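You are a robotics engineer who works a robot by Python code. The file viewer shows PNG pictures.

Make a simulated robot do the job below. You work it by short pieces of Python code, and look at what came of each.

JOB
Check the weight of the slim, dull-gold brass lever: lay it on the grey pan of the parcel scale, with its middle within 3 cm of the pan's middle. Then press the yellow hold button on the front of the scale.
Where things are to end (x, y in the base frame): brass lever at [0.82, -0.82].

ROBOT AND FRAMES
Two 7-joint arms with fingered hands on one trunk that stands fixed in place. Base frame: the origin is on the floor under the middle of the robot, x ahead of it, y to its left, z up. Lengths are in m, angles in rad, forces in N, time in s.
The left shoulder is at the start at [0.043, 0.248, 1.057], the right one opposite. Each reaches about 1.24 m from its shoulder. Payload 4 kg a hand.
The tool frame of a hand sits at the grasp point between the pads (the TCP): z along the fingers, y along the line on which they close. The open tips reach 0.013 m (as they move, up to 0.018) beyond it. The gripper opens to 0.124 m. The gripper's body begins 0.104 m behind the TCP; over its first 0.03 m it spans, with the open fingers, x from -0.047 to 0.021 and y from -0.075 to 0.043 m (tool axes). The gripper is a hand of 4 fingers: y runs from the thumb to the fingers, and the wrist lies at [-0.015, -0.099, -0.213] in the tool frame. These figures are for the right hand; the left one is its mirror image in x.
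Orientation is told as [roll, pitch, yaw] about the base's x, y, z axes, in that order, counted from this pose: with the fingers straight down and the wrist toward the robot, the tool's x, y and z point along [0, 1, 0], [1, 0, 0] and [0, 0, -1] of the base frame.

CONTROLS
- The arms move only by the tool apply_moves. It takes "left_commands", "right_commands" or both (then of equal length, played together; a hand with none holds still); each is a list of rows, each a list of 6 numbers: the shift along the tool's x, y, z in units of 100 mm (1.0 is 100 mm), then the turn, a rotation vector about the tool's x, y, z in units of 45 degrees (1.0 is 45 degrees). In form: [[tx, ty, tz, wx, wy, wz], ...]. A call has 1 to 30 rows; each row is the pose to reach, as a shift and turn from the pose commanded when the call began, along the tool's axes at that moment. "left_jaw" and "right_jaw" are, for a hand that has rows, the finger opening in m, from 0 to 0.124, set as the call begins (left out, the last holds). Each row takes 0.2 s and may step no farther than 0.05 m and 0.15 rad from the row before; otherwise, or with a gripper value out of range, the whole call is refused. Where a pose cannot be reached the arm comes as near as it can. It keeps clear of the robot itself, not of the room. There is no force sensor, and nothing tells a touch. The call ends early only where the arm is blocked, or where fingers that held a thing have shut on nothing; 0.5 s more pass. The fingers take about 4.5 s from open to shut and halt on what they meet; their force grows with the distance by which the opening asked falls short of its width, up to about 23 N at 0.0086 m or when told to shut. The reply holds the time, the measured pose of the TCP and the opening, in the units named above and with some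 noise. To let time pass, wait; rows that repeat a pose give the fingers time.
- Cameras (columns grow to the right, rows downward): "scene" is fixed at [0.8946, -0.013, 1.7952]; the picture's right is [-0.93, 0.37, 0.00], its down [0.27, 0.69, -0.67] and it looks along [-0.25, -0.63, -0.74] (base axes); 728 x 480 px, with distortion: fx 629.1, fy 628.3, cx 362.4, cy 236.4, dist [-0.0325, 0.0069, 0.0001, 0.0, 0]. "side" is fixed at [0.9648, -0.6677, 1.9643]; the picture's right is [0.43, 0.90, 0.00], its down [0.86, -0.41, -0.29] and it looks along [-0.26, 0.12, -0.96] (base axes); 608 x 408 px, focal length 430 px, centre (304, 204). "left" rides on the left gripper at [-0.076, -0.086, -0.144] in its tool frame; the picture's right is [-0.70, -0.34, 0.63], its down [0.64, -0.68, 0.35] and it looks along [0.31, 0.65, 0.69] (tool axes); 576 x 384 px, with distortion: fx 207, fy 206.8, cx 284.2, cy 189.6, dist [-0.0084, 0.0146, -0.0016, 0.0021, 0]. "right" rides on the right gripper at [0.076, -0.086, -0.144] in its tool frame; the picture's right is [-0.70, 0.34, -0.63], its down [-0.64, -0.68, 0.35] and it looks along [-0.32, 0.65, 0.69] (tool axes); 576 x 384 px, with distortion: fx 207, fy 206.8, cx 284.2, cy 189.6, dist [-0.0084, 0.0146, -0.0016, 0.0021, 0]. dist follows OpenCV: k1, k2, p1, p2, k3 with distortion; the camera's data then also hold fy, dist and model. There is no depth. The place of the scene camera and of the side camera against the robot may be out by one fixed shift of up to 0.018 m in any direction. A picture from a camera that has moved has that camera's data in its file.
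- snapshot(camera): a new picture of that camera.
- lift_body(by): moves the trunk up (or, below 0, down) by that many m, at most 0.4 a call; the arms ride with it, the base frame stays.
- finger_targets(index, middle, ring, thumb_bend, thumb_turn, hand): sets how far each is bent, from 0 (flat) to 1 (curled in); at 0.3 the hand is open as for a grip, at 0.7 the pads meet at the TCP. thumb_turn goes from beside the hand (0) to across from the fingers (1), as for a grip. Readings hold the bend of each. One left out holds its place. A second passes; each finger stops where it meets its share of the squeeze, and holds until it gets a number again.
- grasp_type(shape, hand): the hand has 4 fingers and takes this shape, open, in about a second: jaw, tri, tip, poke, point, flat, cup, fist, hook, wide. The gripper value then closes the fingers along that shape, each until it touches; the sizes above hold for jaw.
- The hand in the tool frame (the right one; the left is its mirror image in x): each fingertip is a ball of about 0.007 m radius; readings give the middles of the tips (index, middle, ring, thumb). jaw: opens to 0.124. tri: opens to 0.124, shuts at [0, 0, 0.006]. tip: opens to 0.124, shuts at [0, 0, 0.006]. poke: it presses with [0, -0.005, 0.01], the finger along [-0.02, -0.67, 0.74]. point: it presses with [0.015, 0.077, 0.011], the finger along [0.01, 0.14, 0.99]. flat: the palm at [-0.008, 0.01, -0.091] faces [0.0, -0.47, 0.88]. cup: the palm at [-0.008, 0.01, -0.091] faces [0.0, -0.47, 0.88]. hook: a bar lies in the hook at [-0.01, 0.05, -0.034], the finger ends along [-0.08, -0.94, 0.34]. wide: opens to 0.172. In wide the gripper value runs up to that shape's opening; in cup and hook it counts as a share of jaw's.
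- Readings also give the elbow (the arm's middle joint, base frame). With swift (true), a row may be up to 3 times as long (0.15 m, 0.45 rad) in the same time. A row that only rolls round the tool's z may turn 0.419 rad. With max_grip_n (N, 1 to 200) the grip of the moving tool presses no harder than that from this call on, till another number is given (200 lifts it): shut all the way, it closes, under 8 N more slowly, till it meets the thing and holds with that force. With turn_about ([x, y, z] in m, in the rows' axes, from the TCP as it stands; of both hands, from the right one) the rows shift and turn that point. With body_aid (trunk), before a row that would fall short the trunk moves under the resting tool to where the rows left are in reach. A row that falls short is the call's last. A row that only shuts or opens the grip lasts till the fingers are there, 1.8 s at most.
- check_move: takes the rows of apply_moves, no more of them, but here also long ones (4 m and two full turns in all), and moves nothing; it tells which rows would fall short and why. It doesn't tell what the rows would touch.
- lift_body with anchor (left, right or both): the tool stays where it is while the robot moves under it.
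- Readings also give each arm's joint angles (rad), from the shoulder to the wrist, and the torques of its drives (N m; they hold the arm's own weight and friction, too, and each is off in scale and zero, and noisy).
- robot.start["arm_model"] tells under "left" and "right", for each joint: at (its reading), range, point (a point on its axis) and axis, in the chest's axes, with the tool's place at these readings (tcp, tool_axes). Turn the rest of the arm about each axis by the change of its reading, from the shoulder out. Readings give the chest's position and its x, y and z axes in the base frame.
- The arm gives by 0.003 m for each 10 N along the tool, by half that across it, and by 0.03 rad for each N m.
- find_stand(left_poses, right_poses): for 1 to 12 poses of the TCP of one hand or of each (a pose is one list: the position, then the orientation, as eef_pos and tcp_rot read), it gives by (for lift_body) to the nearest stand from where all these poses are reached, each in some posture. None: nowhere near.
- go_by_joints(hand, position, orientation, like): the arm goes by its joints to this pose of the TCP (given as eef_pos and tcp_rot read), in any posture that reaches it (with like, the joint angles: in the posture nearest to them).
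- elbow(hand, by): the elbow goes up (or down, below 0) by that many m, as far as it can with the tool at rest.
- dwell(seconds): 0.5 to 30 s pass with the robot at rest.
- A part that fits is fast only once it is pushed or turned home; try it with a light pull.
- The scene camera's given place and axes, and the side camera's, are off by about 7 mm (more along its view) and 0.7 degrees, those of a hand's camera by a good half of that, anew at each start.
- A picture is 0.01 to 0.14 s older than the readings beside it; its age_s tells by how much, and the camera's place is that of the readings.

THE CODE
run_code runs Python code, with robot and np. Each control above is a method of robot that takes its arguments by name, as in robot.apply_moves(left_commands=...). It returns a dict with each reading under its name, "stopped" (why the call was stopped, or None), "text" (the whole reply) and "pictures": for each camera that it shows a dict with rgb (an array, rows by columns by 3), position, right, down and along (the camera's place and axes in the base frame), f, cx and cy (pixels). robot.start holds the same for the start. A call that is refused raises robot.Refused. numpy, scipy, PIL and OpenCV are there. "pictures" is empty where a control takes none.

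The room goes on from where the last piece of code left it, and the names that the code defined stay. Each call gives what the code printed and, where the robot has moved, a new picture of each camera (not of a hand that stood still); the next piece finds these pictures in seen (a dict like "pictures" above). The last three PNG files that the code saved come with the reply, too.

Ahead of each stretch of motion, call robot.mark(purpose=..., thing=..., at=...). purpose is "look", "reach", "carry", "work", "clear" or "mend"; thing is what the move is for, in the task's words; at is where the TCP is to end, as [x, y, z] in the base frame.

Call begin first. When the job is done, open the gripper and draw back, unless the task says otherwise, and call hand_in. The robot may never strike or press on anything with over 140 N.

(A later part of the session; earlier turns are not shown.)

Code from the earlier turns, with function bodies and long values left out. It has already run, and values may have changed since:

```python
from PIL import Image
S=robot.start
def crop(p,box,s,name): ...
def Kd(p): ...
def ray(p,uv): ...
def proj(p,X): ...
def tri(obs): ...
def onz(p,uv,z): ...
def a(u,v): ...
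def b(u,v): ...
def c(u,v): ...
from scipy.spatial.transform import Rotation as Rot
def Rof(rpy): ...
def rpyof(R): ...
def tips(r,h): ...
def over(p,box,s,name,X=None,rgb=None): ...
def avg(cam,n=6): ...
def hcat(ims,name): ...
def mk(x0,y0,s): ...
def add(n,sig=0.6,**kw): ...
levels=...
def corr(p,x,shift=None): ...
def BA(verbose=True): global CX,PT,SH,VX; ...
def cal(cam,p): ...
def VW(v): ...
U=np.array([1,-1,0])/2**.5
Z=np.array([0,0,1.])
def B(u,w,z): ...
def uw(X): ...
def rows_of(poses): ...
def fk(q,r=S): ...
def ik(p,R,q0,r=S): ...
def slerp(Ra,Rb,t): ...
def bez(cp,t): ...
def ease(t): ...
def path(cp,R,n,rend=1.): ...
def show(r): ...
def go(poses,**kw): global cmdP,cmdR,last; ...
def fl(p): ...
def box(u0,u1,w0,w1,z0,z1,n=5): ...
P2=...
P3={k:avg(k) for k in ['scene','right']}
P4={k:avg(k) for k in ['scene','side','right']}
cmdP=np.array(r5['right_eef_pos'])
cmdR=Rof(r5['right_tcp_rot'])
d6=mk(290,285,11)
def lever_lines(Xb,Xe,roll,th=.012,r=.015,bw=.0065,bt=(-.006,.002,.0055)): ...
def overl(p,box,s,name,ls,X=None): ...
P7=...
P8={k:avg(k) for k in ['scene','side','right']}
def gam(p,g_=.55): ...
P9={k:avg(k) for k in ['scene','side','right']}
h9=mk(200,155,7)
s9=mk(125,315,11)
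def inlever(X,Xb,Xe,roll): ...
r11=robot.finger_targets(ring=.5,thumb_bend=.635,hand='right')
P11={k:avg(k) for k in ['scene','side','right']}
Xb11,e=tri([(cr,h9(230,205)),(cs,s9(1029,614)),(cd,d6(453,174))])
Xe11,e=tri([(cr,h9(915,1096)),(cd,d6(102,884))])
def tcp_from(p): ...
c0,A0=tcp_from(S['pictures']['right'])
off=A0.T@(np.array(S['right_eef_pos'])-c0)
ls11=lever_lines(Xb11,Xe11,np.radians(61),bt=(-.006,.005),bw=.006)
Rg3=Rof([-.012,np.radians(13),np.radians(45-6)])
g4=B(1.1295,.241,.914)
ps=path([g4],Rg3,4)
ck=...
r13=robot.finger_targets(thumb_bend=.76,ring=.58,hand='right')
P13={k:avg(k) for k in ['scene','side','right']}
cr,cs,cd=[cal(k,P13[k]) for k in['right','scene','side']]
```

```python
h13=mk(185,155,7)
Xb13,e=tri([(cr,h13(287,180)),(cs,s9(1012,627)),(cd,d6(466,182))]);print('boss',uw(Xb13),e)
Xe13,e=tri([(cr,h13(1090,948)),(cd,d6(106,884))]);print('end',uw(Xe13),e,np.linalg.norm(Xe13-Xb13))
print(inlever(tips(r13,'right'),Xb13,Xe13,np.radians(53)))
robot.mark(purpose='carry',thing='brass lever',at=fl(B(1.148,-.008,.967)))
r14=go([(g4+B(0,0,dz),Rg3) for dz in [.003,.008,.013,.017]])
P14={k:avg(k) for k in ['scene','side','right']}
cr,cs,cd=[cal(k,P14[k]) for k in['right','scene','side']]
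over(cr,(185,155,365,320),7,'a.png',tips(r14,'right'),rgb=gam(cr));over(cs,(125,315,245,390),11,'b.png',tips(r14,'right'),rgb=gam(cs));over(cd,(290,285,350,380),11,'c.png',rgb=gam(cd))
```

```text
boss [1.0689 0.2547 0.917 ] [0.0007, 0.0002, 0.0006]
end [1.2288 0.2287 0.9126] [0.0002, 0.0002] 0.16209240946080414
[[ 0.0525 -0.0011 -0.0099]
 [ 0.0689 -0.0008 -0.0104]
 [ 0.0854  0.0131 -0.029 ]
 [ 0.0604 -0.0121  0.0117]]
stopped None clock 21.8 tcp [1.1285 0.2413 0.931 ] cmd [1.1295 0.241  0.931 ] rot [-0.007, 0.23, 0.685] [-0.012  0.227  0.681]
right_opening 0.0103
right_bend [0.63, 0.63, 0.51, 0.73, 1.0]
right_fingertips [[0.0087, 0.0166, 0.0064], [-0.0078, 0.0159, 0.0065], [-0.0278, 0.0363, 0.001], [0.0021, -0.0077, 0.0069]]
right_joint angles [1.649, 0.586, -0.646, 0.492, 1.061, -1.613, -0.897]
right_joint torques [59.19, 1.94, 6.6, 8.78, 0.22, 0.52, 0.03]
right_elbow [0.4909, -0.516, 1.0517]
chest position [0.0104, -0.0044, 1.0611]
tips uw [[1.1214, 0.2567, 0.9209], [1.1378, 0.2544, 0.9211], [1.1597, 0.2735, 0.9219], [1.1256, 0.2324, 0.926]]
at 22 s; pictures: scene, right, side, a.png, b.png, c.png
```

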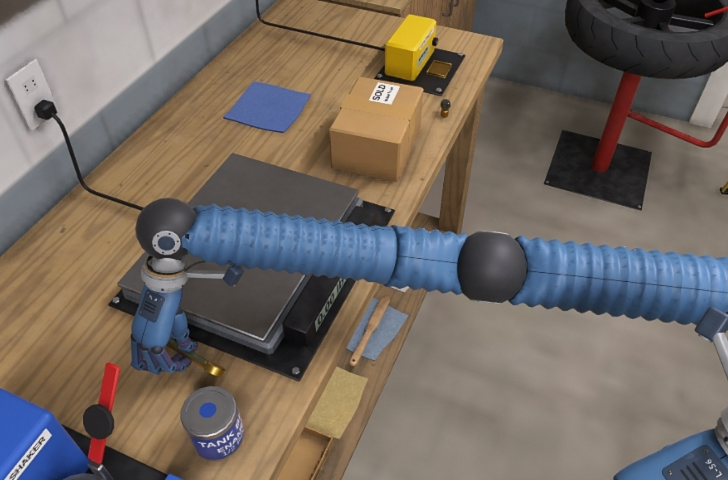

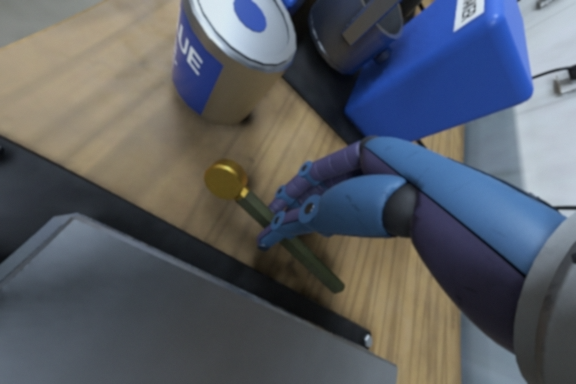

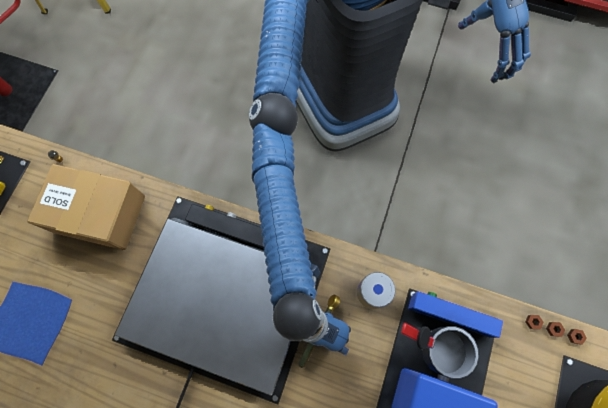

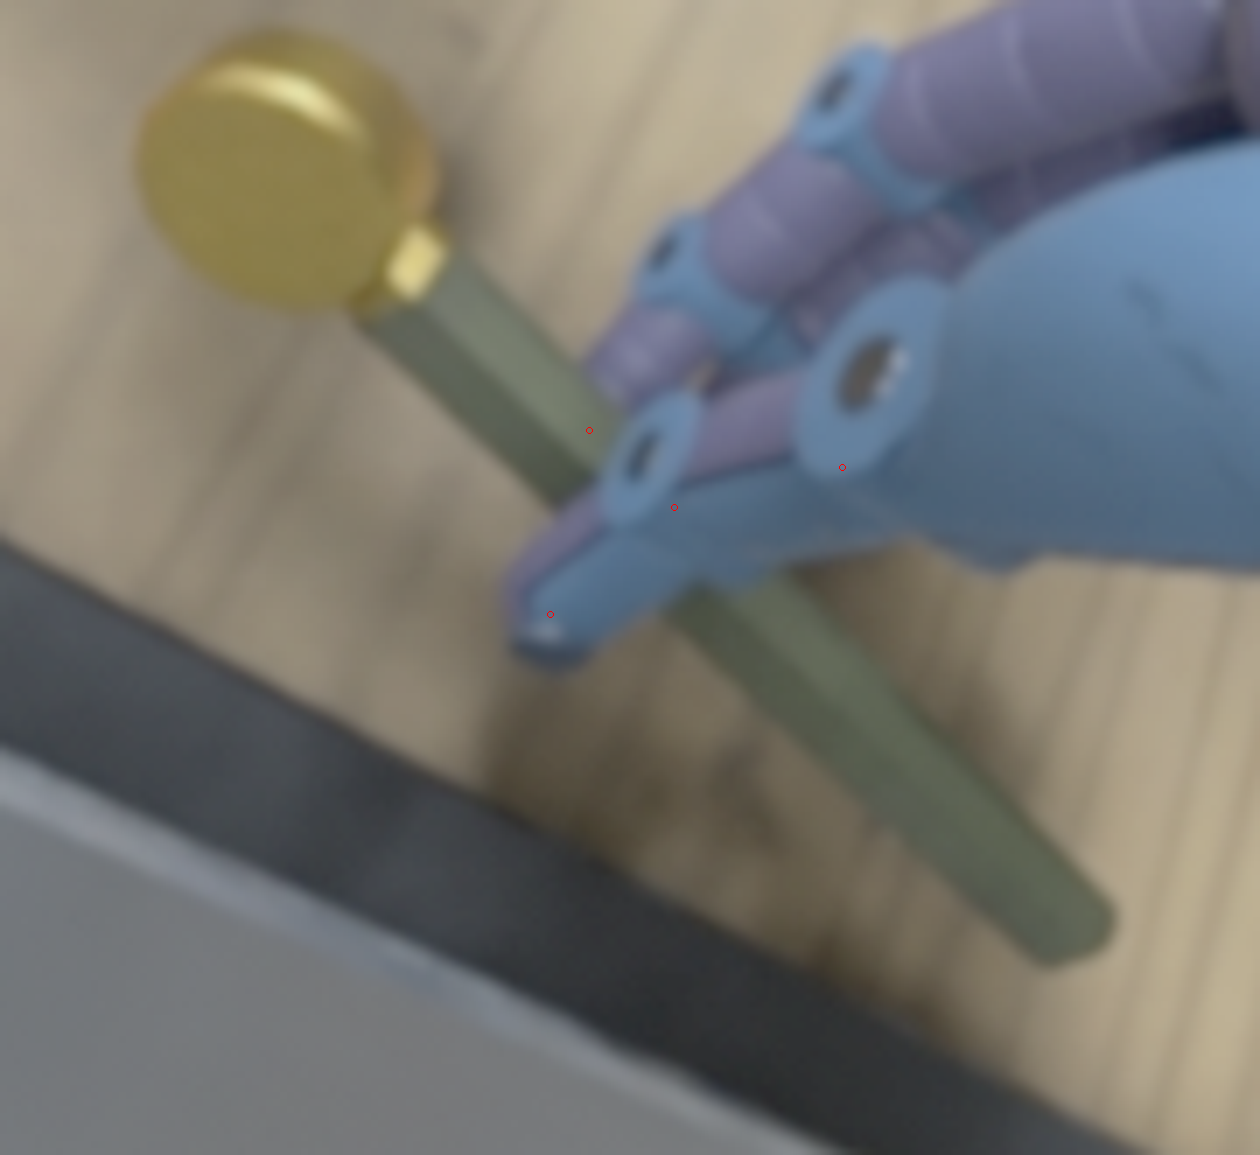

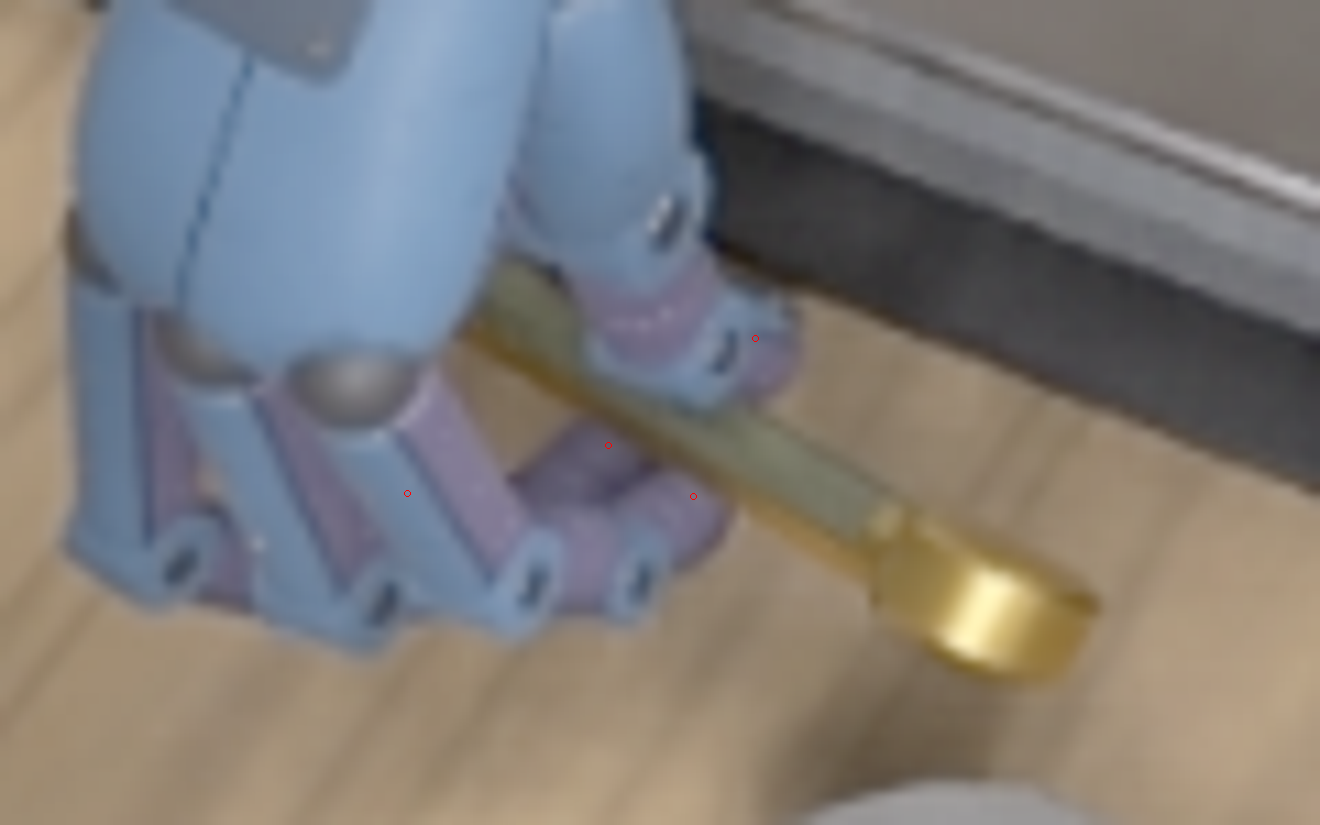

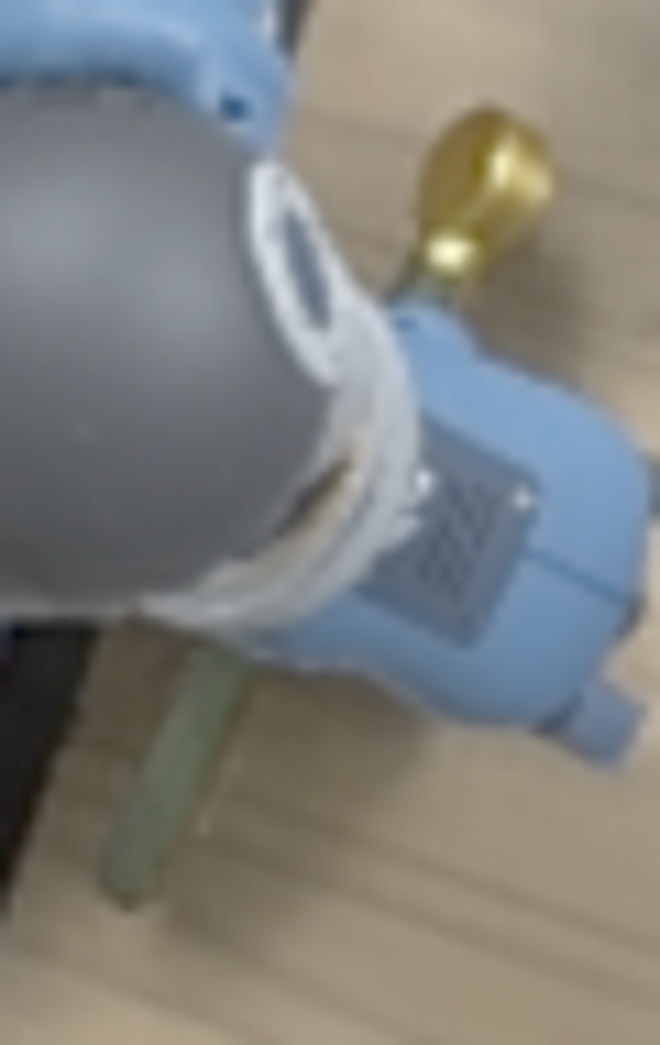

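```python
pl=B(1.149,-.010,.9675)
ps=path([cmdP+.085*Z-.003*U,B(1.125,.225,1.03),B(1.149,.01,1.01),pl+.03*Z,pl+.006*Z,pl],Rg3,15)
print(uw([p for p,_ in ps]))
ck=robot.check_move(right_commands=rows_of(ps))['text'];print(ck)
if ck.startswith('every'):
    robot.mark(purpose='carry',thing='brass lever',at=fl(pl))
    r15=go(ps)
    P15={k:avg(k) for k in ['scene','side','right']}
    cr,cs,cd=[cal(k,P15[k]) for k in['right','scene','side']]
    over(cr,(185,155,365,320),7,'a.png',tips(r15,'right'),rgb=gam(cr));over(cs,(190,190,370,340),7,'b.png',tips(r15,'right'),rgb=gam(cs));over(cd,(170,245,270,365),8,'c.png')
```

```text
[[ 1.1291  0.2408  0.9437]
 [ 1.1285  0.2388  0.9617]
 [ 1.1283  0.2315  0.9804]
 [ 1.1291  0.2144  0.996 ]
 [ 1.1313  0.1851  1.0062]
 [ 1.1348  0.145   1.0103]
 [ 1.1389  0.1004  1.0091]
 [ 1.1428  0.0589  1.0041]
 [ 1.1458  0.0267  0.9969]
 [ 1.1477  0.0061  0.989 ]
 [ 1.1486 -0.0045  0.9816]
 [ 1.1489 -0.0087  0.9755]
 [ 1.149  -0.0098  0.9711]
 [ 1.149  -0.01    0.9686]
 [ 1.149  -0.01    0.9675]]
every row is in reach
right fingertips at the last pose, as now bent (base frame): [[0.81, -0.803, 0.958], [0.821, -0.816, 0.957], [0.85, -0.817, 0.959], [0.796, -0.823, 0.962]]
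stopped None clock 25.0 tcp [ 1.1466 -0.0103  0.9694] cmd [ 1.149  -0.01    0.9675] rot [-0.01, 0.227, 0.683] [-0.012  0.227  0.681]
right_opening 0.0102
right_bend [0.63, 0.63, 0.51, 0.73, 1.0]
right_fingertips [[0.0087, 0.0166, 0.0064], [-0.0078, 0.0159, 0.0065], [-0.0278, 0.0363, 0.001], [0.0021, -0.0077, 0.0069]]
right_joint angles [1.538, 0.925, -0.559, 0.759, 1.18, -1.787, -0.976]
right_joint torques [41.34, 6.62, 8.43, 6.85, 0.31, 0.27, 0.1]
right_elbow [0.3704, -0.6532, 1.026]
chest position [0.01, -0.0052, 1.0613]
tips uw [[1.1395, 0.0053, 0.9593], [1.1558, 0.0029, 0.9596], [1.1778, 0.0219, 0.9605], [1.1436, -0.0191, 0.9644]]
at 25 s; pictures: scene, right, side, a.png, b.png, c.png
```

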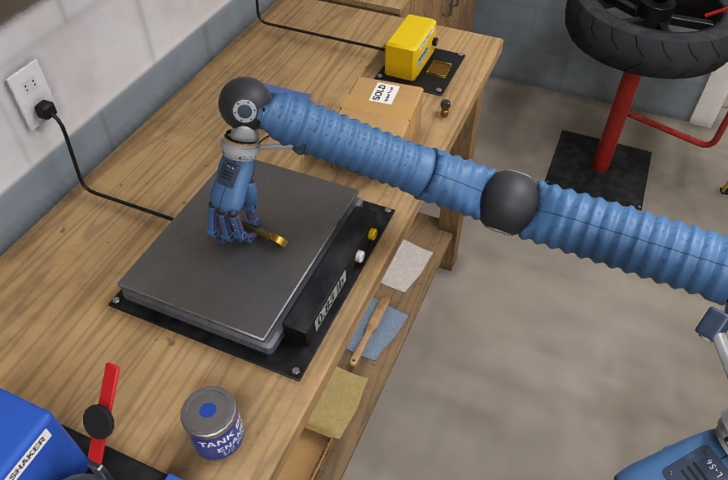

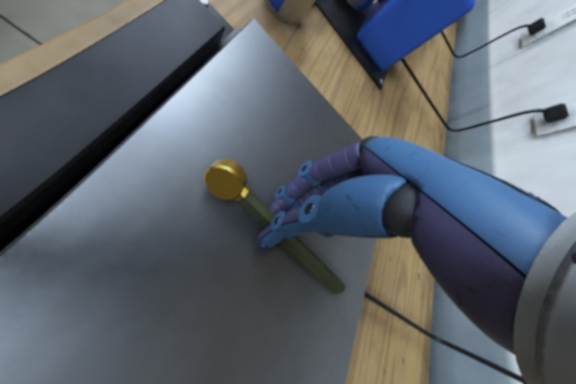

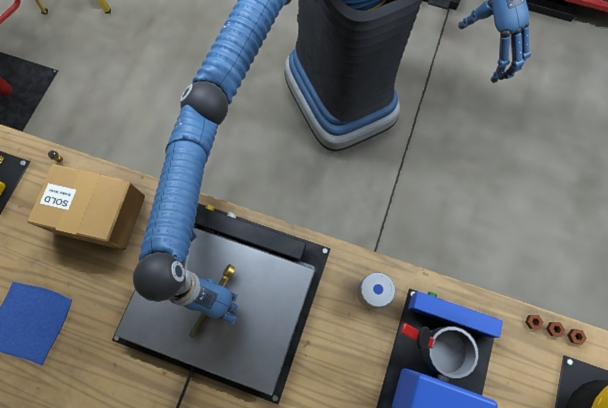

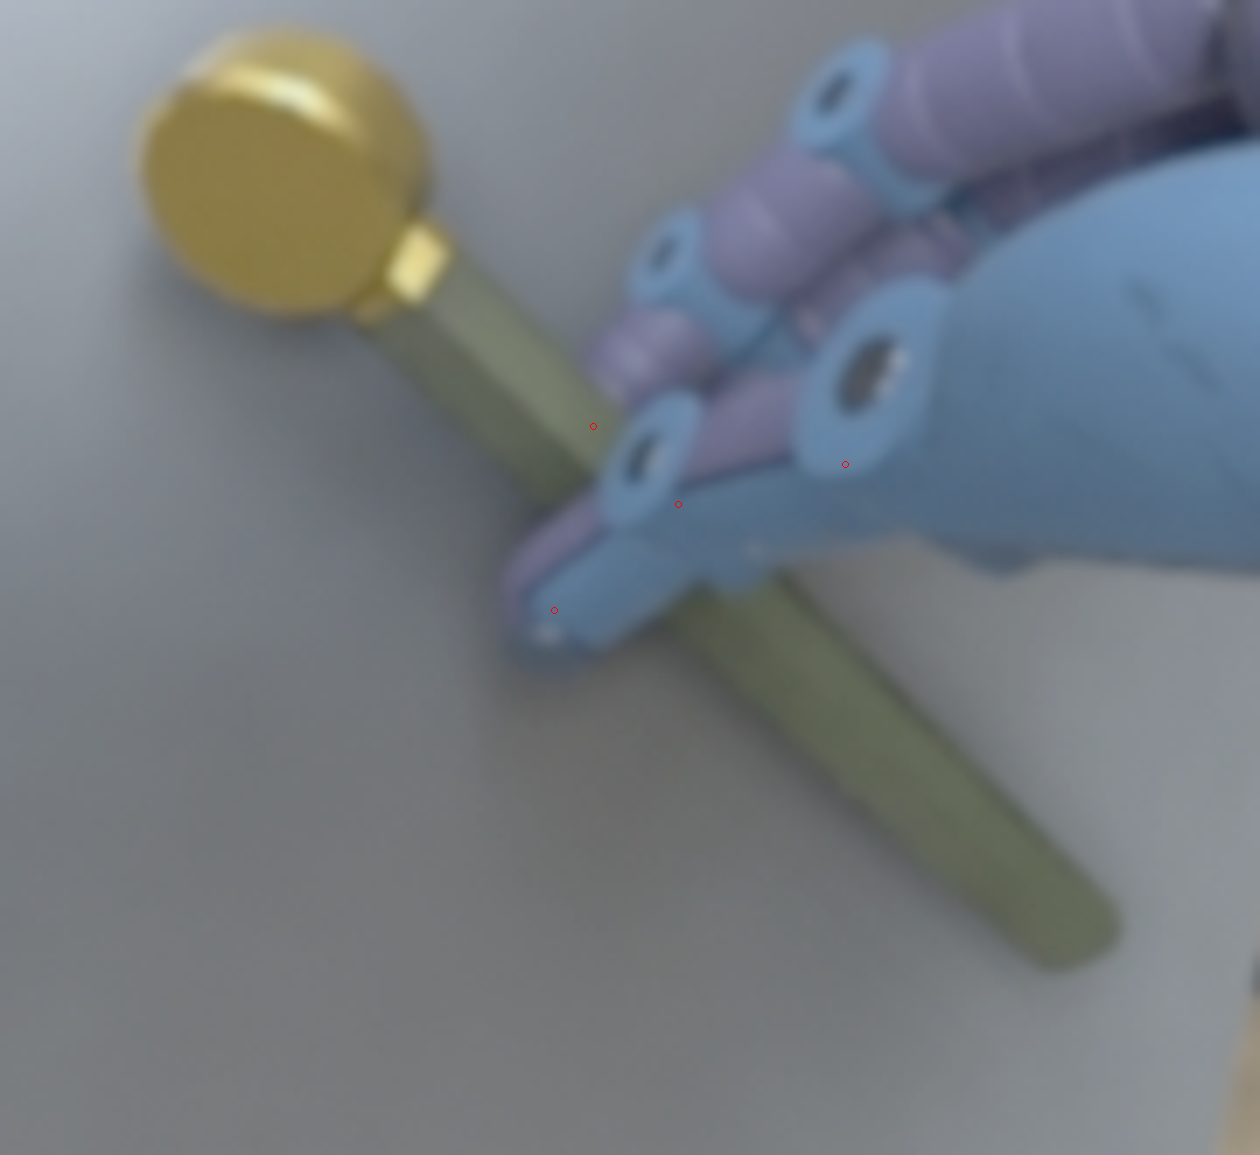

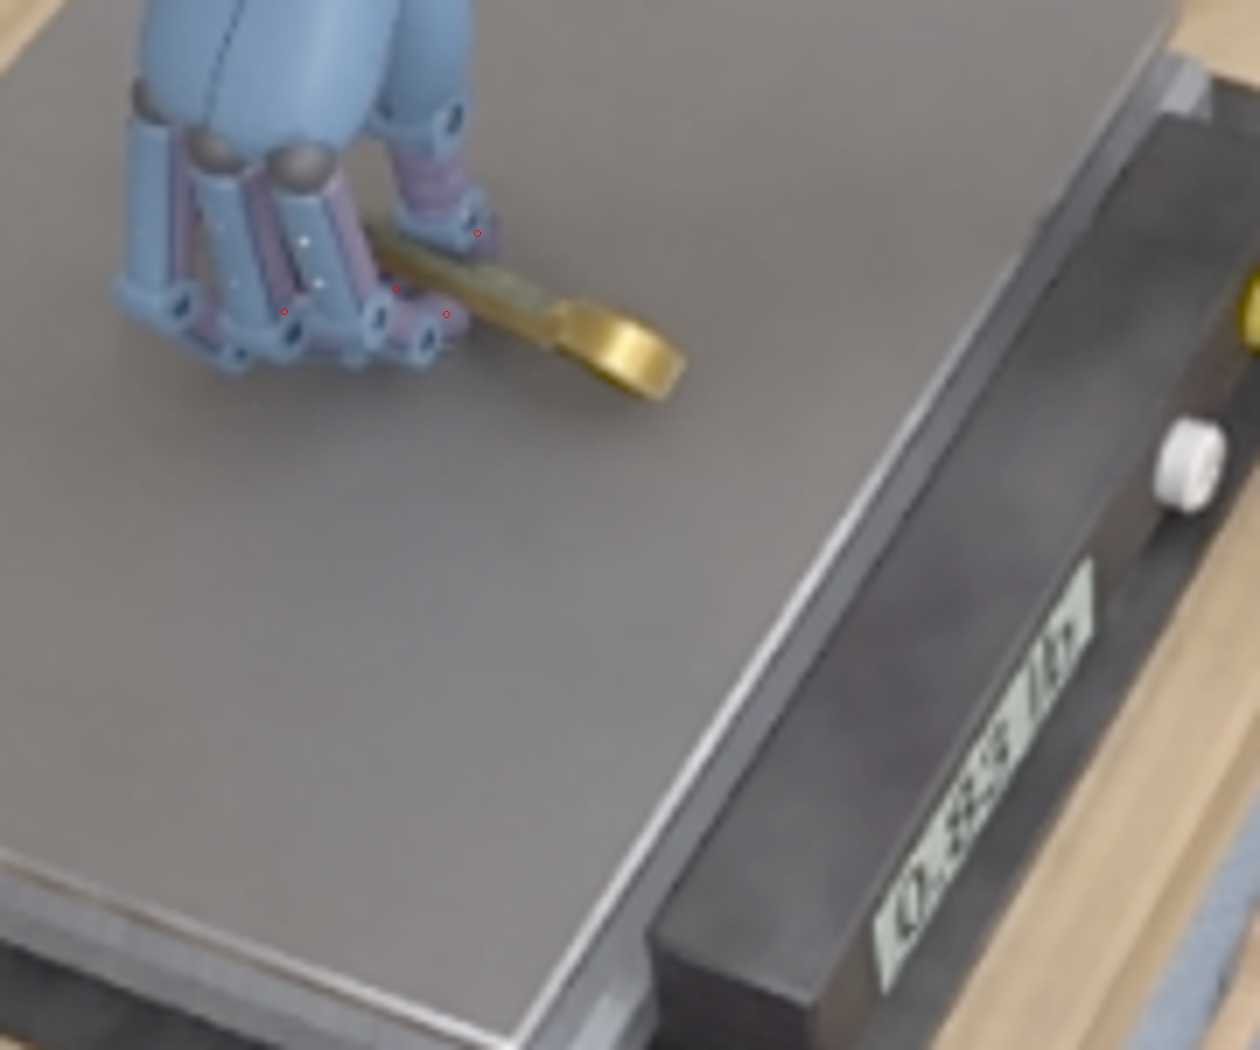

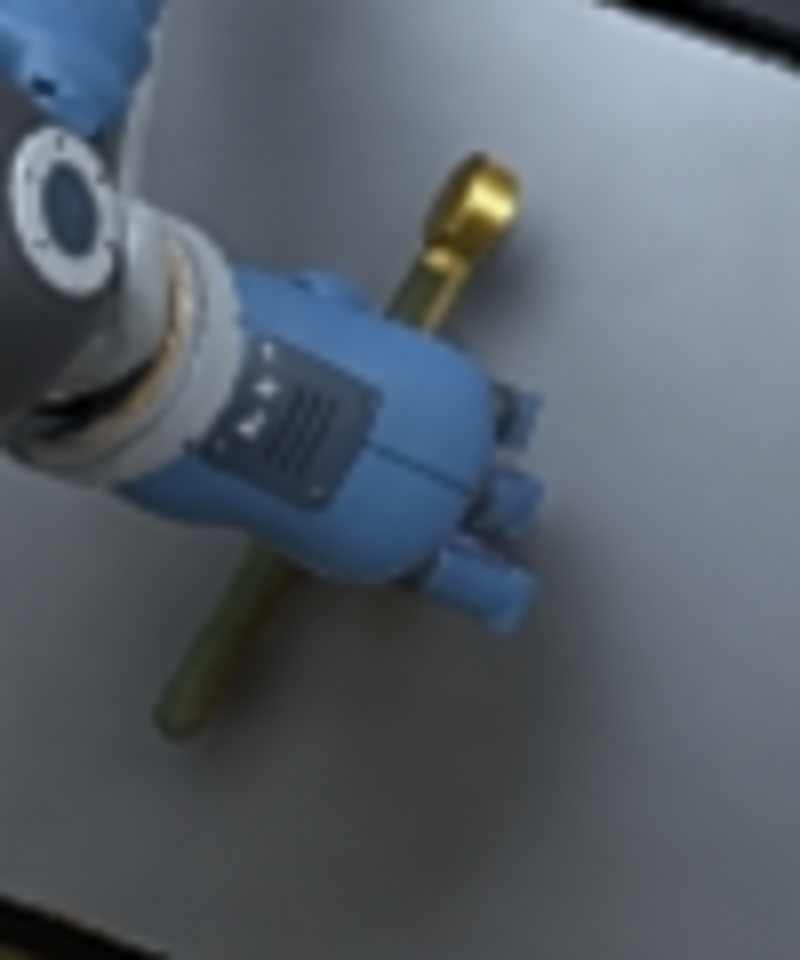

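```python
def cyl(u0,u1,w,z,r):
    t=np.linspace(0,2*np.pi,30);return [np.array([B(u,w+r*np.cos(k),z+r*np.sin(k)) for k in t]) for u in(u0,u1)]
# fit the button to its yellow silhouette in three start pictures
def ymask(p,c_,h=14):
    u,v=np.round(proj(p,c_)[0]).astype(int);im=p['rgb'][v-h:v+h+1,u-h:u+h+1].astype(float);return u-h,v-h,im
bl=cyl(.947,.959,-.108,.927,.011)
ims=[]
for k in ['scene','side','right']:
    p=VW(k);u,v=np.round(proj(p,PT['yellow'])[0]).astype(int)
    overl(dict(p,rgb=gam(p,.7)),(u-14,v-14,u+14,v+14),17,'t.png',bl);ims.append(Image.open('t.png').copy())
import os;os.remove('t.png');hcat(ims,'a.png')
tipP=np.array([.015,.077,.011]);fdir=np.array([.01,.14,.99])
for nm,R in [('side',Rof([-1.1,0,np.radians(36)])),('palm',Rof([0,-1.0,-np.pi/4])),('mid',Rot.from_rotvec(-(np.cos(.45)*U-np.sin(.45)*Z)*.8).as_matrix()@Rof([0,-1.0,-np.pi/4]))]:
    pt=B(.94,-.108,.927)-R@tipP;pp=pt-.07*U+.025*Z
    q=np.array(r15['right_joint angles'])
    ps=path([cmdP+.13*Z,pp+.12*Z,pp],R,16)
    for p_,R_ in ps:q,e=ik(p_,R_,q,r15)
    print(nm,'finger',uw(R@fdir),'turn',Rot.from_matrix(cmdR.T@R).magnitude().round(2),'tcp',uw(pt),'cam',uw(pt+R@[.076,-.086,-.144]),q.round(2),round(e,4),uw(fk(q,r15)[2][[3,5]]).tolist())
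    print(robot.check_move(right_commands=rows_of(ps+[(pt,R)]))['text'][:300])
for z in [0,.7,.9]:print('stand/tyre',onz(VW('scene'),(602,168) if z==0 else (660,60),z).round(2))
```

```text
Traceback (most recent call last):
  File "code30", line 18, in <module>
    print(nm,'finger',uw(R@fdir),'turn',Rot.from_matrix(cmdR.T@R).magnitude().round(2),'tcp',uw(pt),'cam',uw(pt+R@[.076,-.086,-.144]),q.round(2),round(e,4),uw(fk(q,r15)[2][[3,5]]).tolist())
                                        ^^^^^^^^^^^^^^^^^^^^^^^^^^^^^^^^^^^^^^^^^^^
AttributeError: 'float' object has no attribute 'round'
at 25 s; pictures: a.png
```

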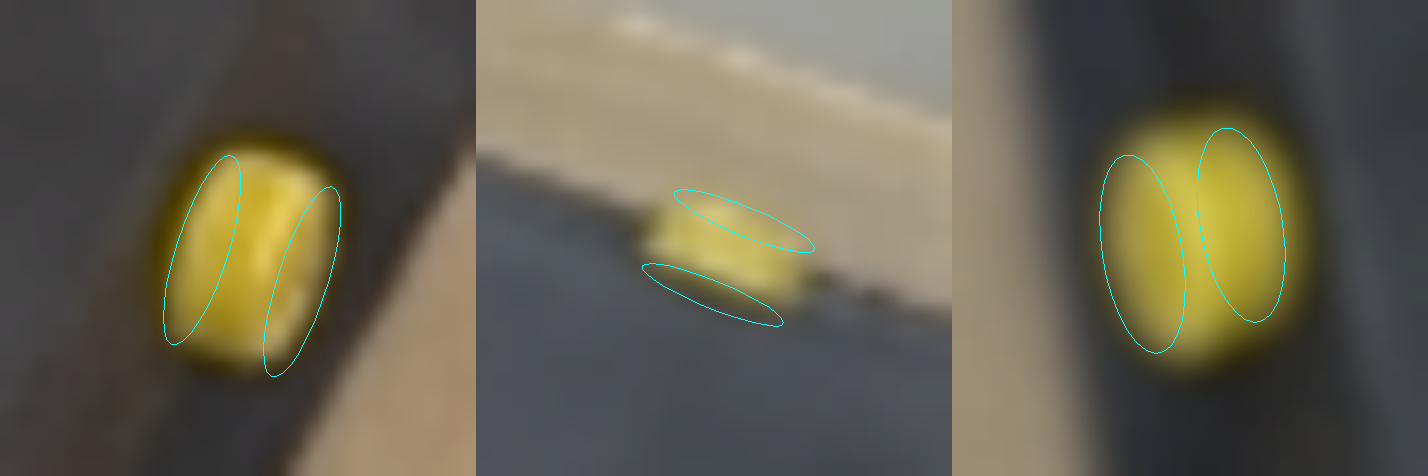

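```python
for nm,R in [('side',Rof([-1.1,0,np.radians(36)])),('palm',Rof([0,-1.0,-np.pi/4])),('mid',Rot.from_rotvec(-(np.cos(.45)*U-np.sin(.45)*Z)*.8).as_matrix()@Rof([0,-1.0,-np.pi/4]))]:
    pt=B(.94,-.108,.927)-R@tipP;pp=pt-.07*U+.025*Z
    q=np.array(r15['right_joint angles'])
    ps=path([cmdP+.13*Z,pp+.12*Z,pp],R,18)
    for p_,R_ in ps:q,e=ik(p_,R_,q,r15)
    print(nm,'finger',uw(R@fdir),'turn',round(Rot.from_matrix(cmdR.T@R).magnitude(),2),'tcp',uw(pt),'cam',uw(pt+R@[.076,-.086,-.144]),q.round(2),round(e,4),uw(fk(q,r15)[2][[3,5]]).tolist())
    print(robot.check_move(right_commands=rows_of(ps+[(pt,R)]))['text'][:300])
for z in [0,.7,.9]:print('stand/tyre',onz(VW('scene'),(602,168) if z==0 else (660,60),z).round(2))
```

```text
side finger [ 0.8889  0.001  -0.458 ] turn 1.1 tcp [ 0.925  -0.1836  0.9454] cam [ 0.7507 -0.2431  0.9429] [ 1.48  2.12 -1.37  2.33  0.68 -0.52 -0.19] 0.0 [[0.3695, -0.635, 1.1255], [0.6586, -0.2527, 1.0804]]
every row is in reach
right fingertips at the last pose, as now bent (base frame): [[0.537, -0.775, 0.935], [0.542, -0.781, 0.949], [0.561, -0.772, 0.969], [0.52, -0.792, 0.94]]
palm finger [ 0.9087  0.01   -0.4171] turn 1.83 tcp [ 0.8891 -0.123   0.8682] cam [ 0.7215 -0.047   0.8736] [ 0.09  0.22  0.69  2.47 -0.13 -0.93  0.28] 0.0 [[0.2988, -0.2438, 0.5536], [0.5863, -0.138, 0.925]]
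every row is in reach
right fingertips at the last pose, as now bent (base frame): [[0.557, -0.718, 0.878], [0.546, -0.731, 0.878], [0.537, -0.749, 0.899], [0.544, -0.715, 0.857]]
mid finger [ 0.903   0.0211 -0.4289] turn 1.32 tcp [ 0.9037 -0.1723  0.8984] cam [ 0.7214 -0.1682  0.8733] [ 1.82  2.13 -1.81  2.42 -0.15 -0.72  0.91] 0.0 [[0.3611, -0.6416, 1.0277], [0.6151, -0.2349, 0.9847]]
every row is in reach
right fingertips at the last pose, as now bent (base frame): [[0.535, -0.754, 0.899], [0.531, -0.767, 0.909], [0.539, -0.772, 0.936], [0.515, -0.765, 0.889]]
stand/tyre [-0.79 -1.53  0.  ]
stand/tyre [-0.62 -1.3   0.7 ]
stand/tyre [-0.35 -1.07  0.9 ]
at 25 s; pictures: scene, side
```

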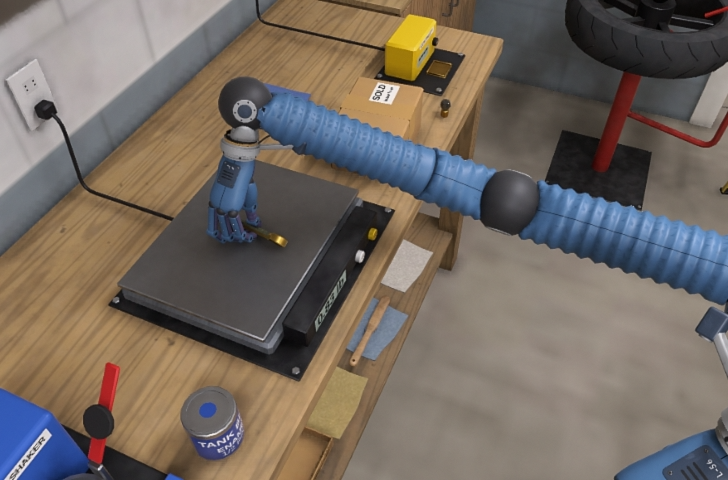

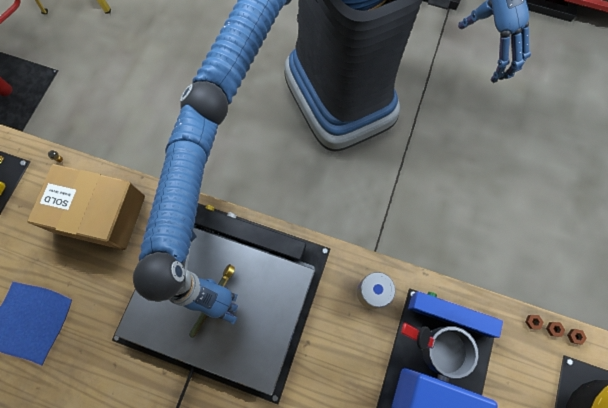

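```python
Rr=Rof([-.012,np.radians(5),np.radians(39)])
Rr2=Rof([-.12,np.radians(3),np.radians(39)])
p0=cmdP.copy();R_0=cmdR.copy()
st=[(0,0,.0005,.1),(0,.0005,.001,.3),(0,.0015,.001,.55),(0,.003,.001,.8),(0,.005,.001,1),(0,.007,.003,1),(0,.008,.010,1)]
ps=[(p0+B(du,dw,dz),slerp(R_0,Rr,t)) for du,dw,dz,t in st]+[(p0+B(-.002,.008,.025),slerp(Rr,Rr2,.2)),(p0+B(-.008,.005,.043),slerp(Rr,Rr2,.6)),(p0+B(-.016,0,.055),Rr2)]
robot.mark(purpose='clear',thing='brass lever',at=fl(ps[-1][0]))
r16=go(ps,right_jaw=.05,max_grip_n=200)
P16={k:avg(k) for k in ['scene','side','right']}
cr,cs,cd=[cal(k,P16[k]) for k in['right','scene','side']]
pc=np.mean([PT[k] for k in levels['pan']],0)
over(cr,(165,155,345,320),7,'a.png',pc,rgb=gam(cr));over(cs,(190,190,370,340),7,'b.png',pc,rgb=gam(cs));over(cd,(170,245,270,365),8,'c.png',pc)
```

```text
stopped None clock 28.2 tcp [ 1.1318 -0.0103  1.0221] cmd [ 1.133  -0.01    1.0225] rot [-0.115, 0.054, 0.685] [-0.12   0.052  0.681]
right_opening 0.051
right_bend [0.54, 0.54, 0.49, 0.53, 1.0]
right_fingertips [[0.0083, 0.0318, 0.0052], [-0.0095, 0.0321, 0.0047], [-0.0254, 0.0402, -0.0003], [0.0002, -0.0334, 0.0071]]
right_joint angles [1.456, 1.012, -0.463, 0.965, 1.307, -1.707, -0.918]
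right_joint torques [40.37, 11.29, 11.34, 7.2, 0.21, 0.71, 0.05]
right_elbow [0.3285, -0.6805, 1.0097]
chest position [0.01, -0.0054, 1.0614]
tips uw [[1.1273, 0.0217, 1.0143], [1.1449, 0.0204, 1.0168], [1.1609, 0.0273, 1.0231], [1.129, -0.0439, 1.0168]]
at 28 s; pictures: scene, right, side, a.png, b.png, c.png
```

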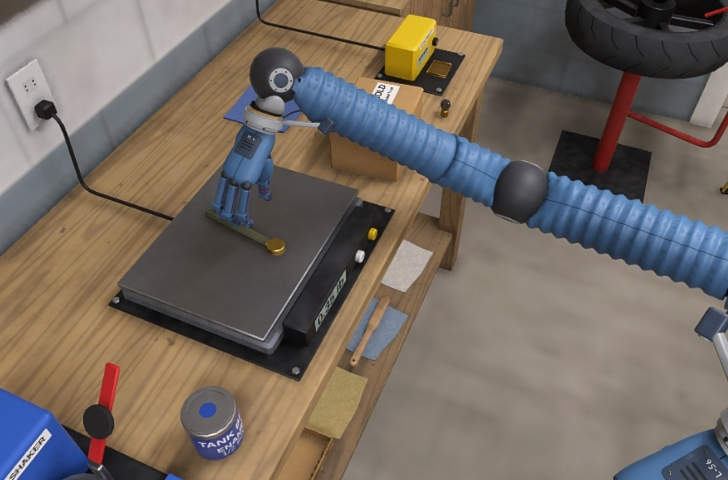

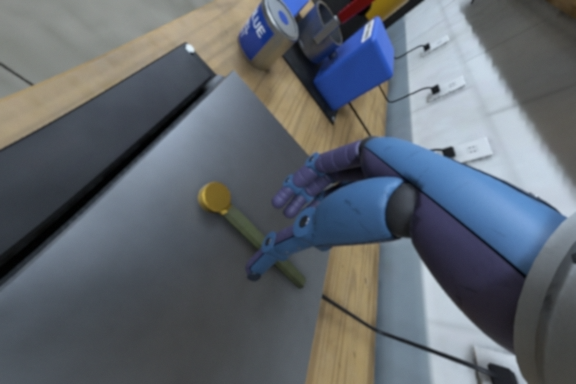

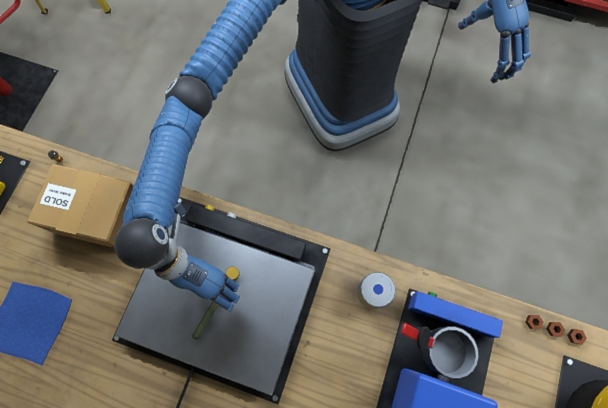

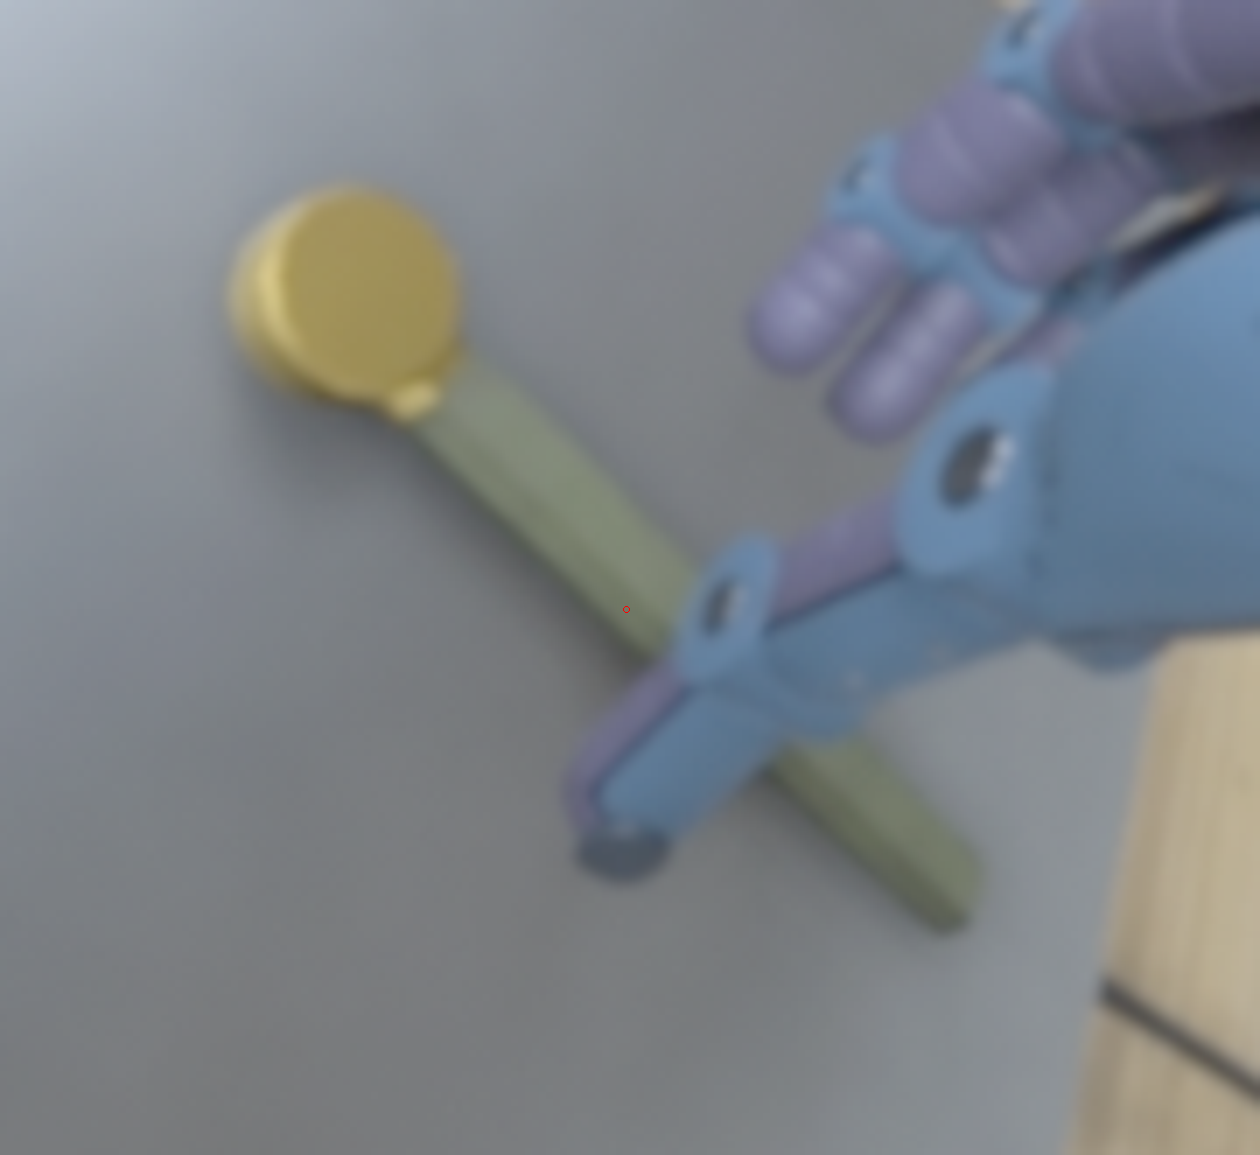

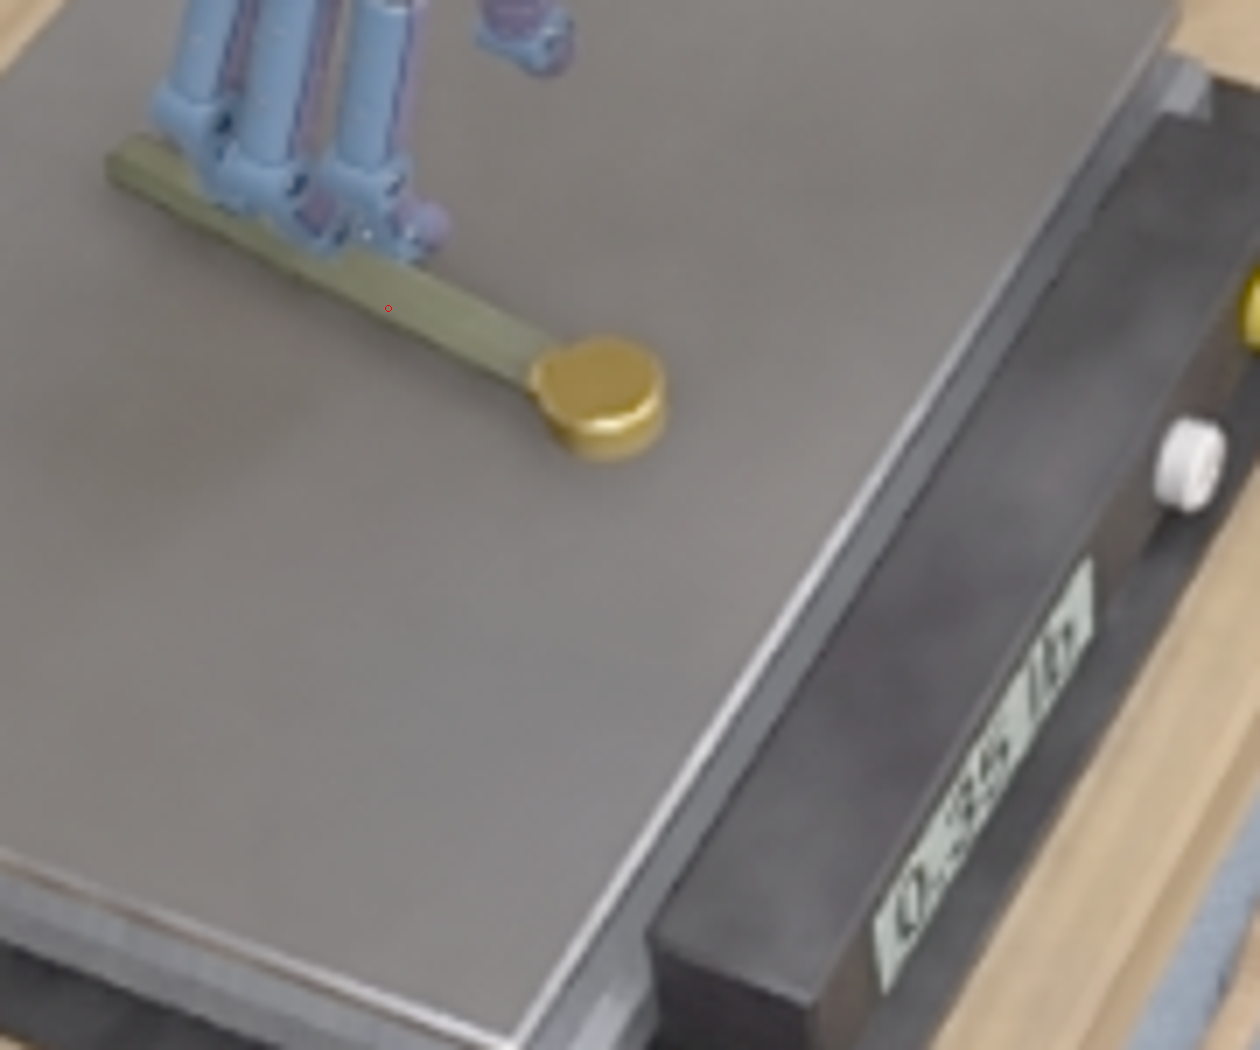

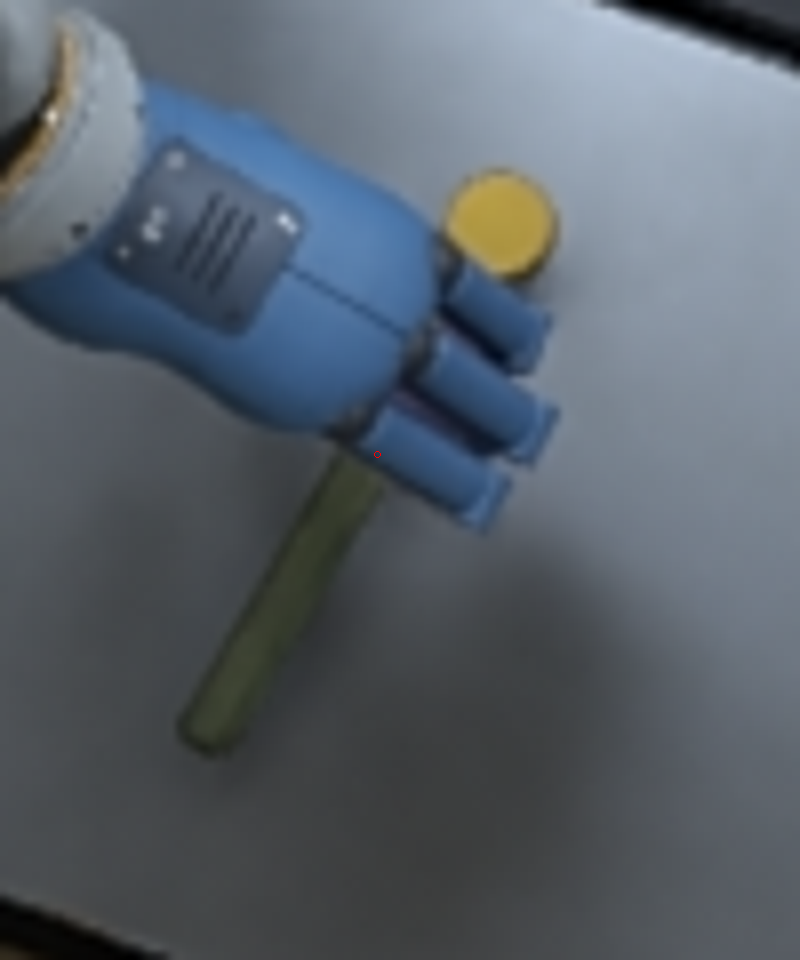

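```python
s16=mk(190,190,7);d16=mk(170,245,8)
Xb=tri([(cs,s16(606,384)),(cd,d16(500,223))])[0];Xe=tri([(cs,s16(120,150)),(cd,d16(198,746))])[0]
ax=(Xe-Xb)/np.linalg.norm(Xe-Xb);mid=(Xb-.015*ax+Xe)/2
print('lever middle',mid.round(4),'pan',pc.round(4),'off',np.linalg.norm((mid-pc)[:2]).round(4))
Rp=Rof([-1.1,0,np.radians(36)])
touch=B(.947-.007,-.108,.9275)-Rp@tipP
pp=touch-.042*U+.014*Z
ps=path([cmdP+B(-.08,-.04,.035),pp+B(-.01,0,.11),pp],Rp,14)
for p_,R_ in ps[::2]:print(uw(p_),'cam',uw(p_+R_@[.076,-.086,-.144]),'wrist',uw(p_+R_@[-.015,-.132,-.257]))
ck=robot.check_move(right_commands=rows_of(ps+[(touch+.01*U,Rp)]))['text'];print(ck)
if ck.startswith('every'):
    robot.mark(purpose='reach',thing='yellow hold button',at=fl(touch))
    r17=go(ps)
    if not r17['stopped']:
        r18=robot.grasp_type(shape='point',hand='right');show(r18)
        P18={k:avg(k) for k in ['scene','side','right']}
        cr,cs,cd=[cal(k,P18[k]) for k in['right','scene','side']]
        bl=cyl(.947,.959,-.108,.9275,.011)
        overl(cr,(150,70,370,250),6,'a.png',bl,tips(r18,'right'));overl(cs,(300,150,480,340),6,'b.png',bl,tips(r18,'right'));overl(cd,(160,130,260,230),9,'c.png',bl,tips(r18,'right'))
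```

```text
lever middle [ 0.8229 -0.819   0.9629] pan [ 0.8223 -0.8175  0.9509] off 0.0016
[ 1.1258 -0.0137  1.0255] cam [ 1.0215 -0.0821  1.1609] wrist [ 1.0902 -0.1291  1.2883]
[ 1.0937 -0.0321  1.0358] cam [ 0.9748 -0.099   1.1595] wrist [ 1.0288 -0.145   1.2941]
[ 1.0391 -0.0669  1.0455] cam [ 0.9015 -0.1319  1.1492] wrist [ 0.9329 -0.1762  1.2914]
[ 0.9742 -0.1118  1.0456] cam [ 0.8193 -0.1747  1.1227] wrist [ 0.8234 -0.2169  1.2689]
[ 0.9193 -0.1522  1.0296] cam [ 0.7524 -0.2134  1.0774] wrist [ 0.7288 -0.2533  1.2224]
[ 0.8894 -0.1761  0.9996] cam [ 0.7166 -0.2363  1.0207] wrist [ 0.6698 -0.2741  1.1605]
[ 0.8826 -0.1833  0.9691] cam [ 0.7084 -0.2428  0.9714] wrist [ 0.6463 -0.2793  1.1055]
every row is in reach
right fingertips at the last pose, as now bent (base frame): [[0.557, -0.772, 0.936], [0.561, -0.778, 0.952], [0.57, -0.776, 0.968], [0.508, -0.814, 0.943]]
stopped None clock 31.9 tcp [ 0.8815 -0.1822  0.9601] cmd [ 0.883  -0.1836  0.9599] rot [-1.104, 0.002, 0.629] [-1.1    0.     0.628]
right_opening 0.051
right_bend [0.54, 0.54, 0.54, 0.53, 1.0]
right_fingertips [[0.0083, 0.0318, 0.0052], [-0.0095, 0.0321, 0.0047], [-0.0242, 0.0336, -0.0003], [0.0002, -0.0334, 0.0071]]
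right_joint angles [1.361, 2.098, -1.309, 2.279, 0.597, -0.468, -0.089]
right_joint torques [-1.92, 13.22, 18.33, -1.13, -0.29, 0.63, -0.13]
right_elbow [-0.1671, -0.7167, 1.1512]
chest position [0.0068, -0.0059, 1.0601]
tips uw [[0.8873, -0.1509, 0.9503], [0.8949, -0.1517, 0.9664], [0.8972, -0.1506, 0.9818], [0.8824, -0.2161, 0.9568]]
stopped None clock 33.5 tcp [ 0.8816 -0.1825  0.9601] cmd [ 0.883  -0.1836  0.9599] rot [-1.1, 0.002, 0.629] [-1.1    0.     0.628]
right_opening 0.0
right_bend [0.21, 0.96, 0.98, 0.71, 0.85]
right_fingertips [[0.0124, 0.0841, 0.0007], [-0.0085, -0.0132, -0.063], [-0.0235, -0.0146, -0.0724], [0.0236, 0.0599, -0.0255]]
right_joint angles [1.36, 2.098, -1.309, 2.278, 0.599, -0.468, -0.089]
right_joint torques [-1.77, 13.24, 18.34, -1.16, -0.47, 0.63, 0.04]
right_elbow [-0.1708, -0.716, 1.1497]
chest position [0.0067, -0.0057, 1.0601]
tips uw [[0.8897, -0.0987, 0.9486], [0.8279, -0.1873, 0.9963], [0.8261, -0.1884, 1.0139], [0.8579, -0.1181, 0.9505]]
at 33 s; pictures: scene, right, side, a.png, b.png, c.png
```

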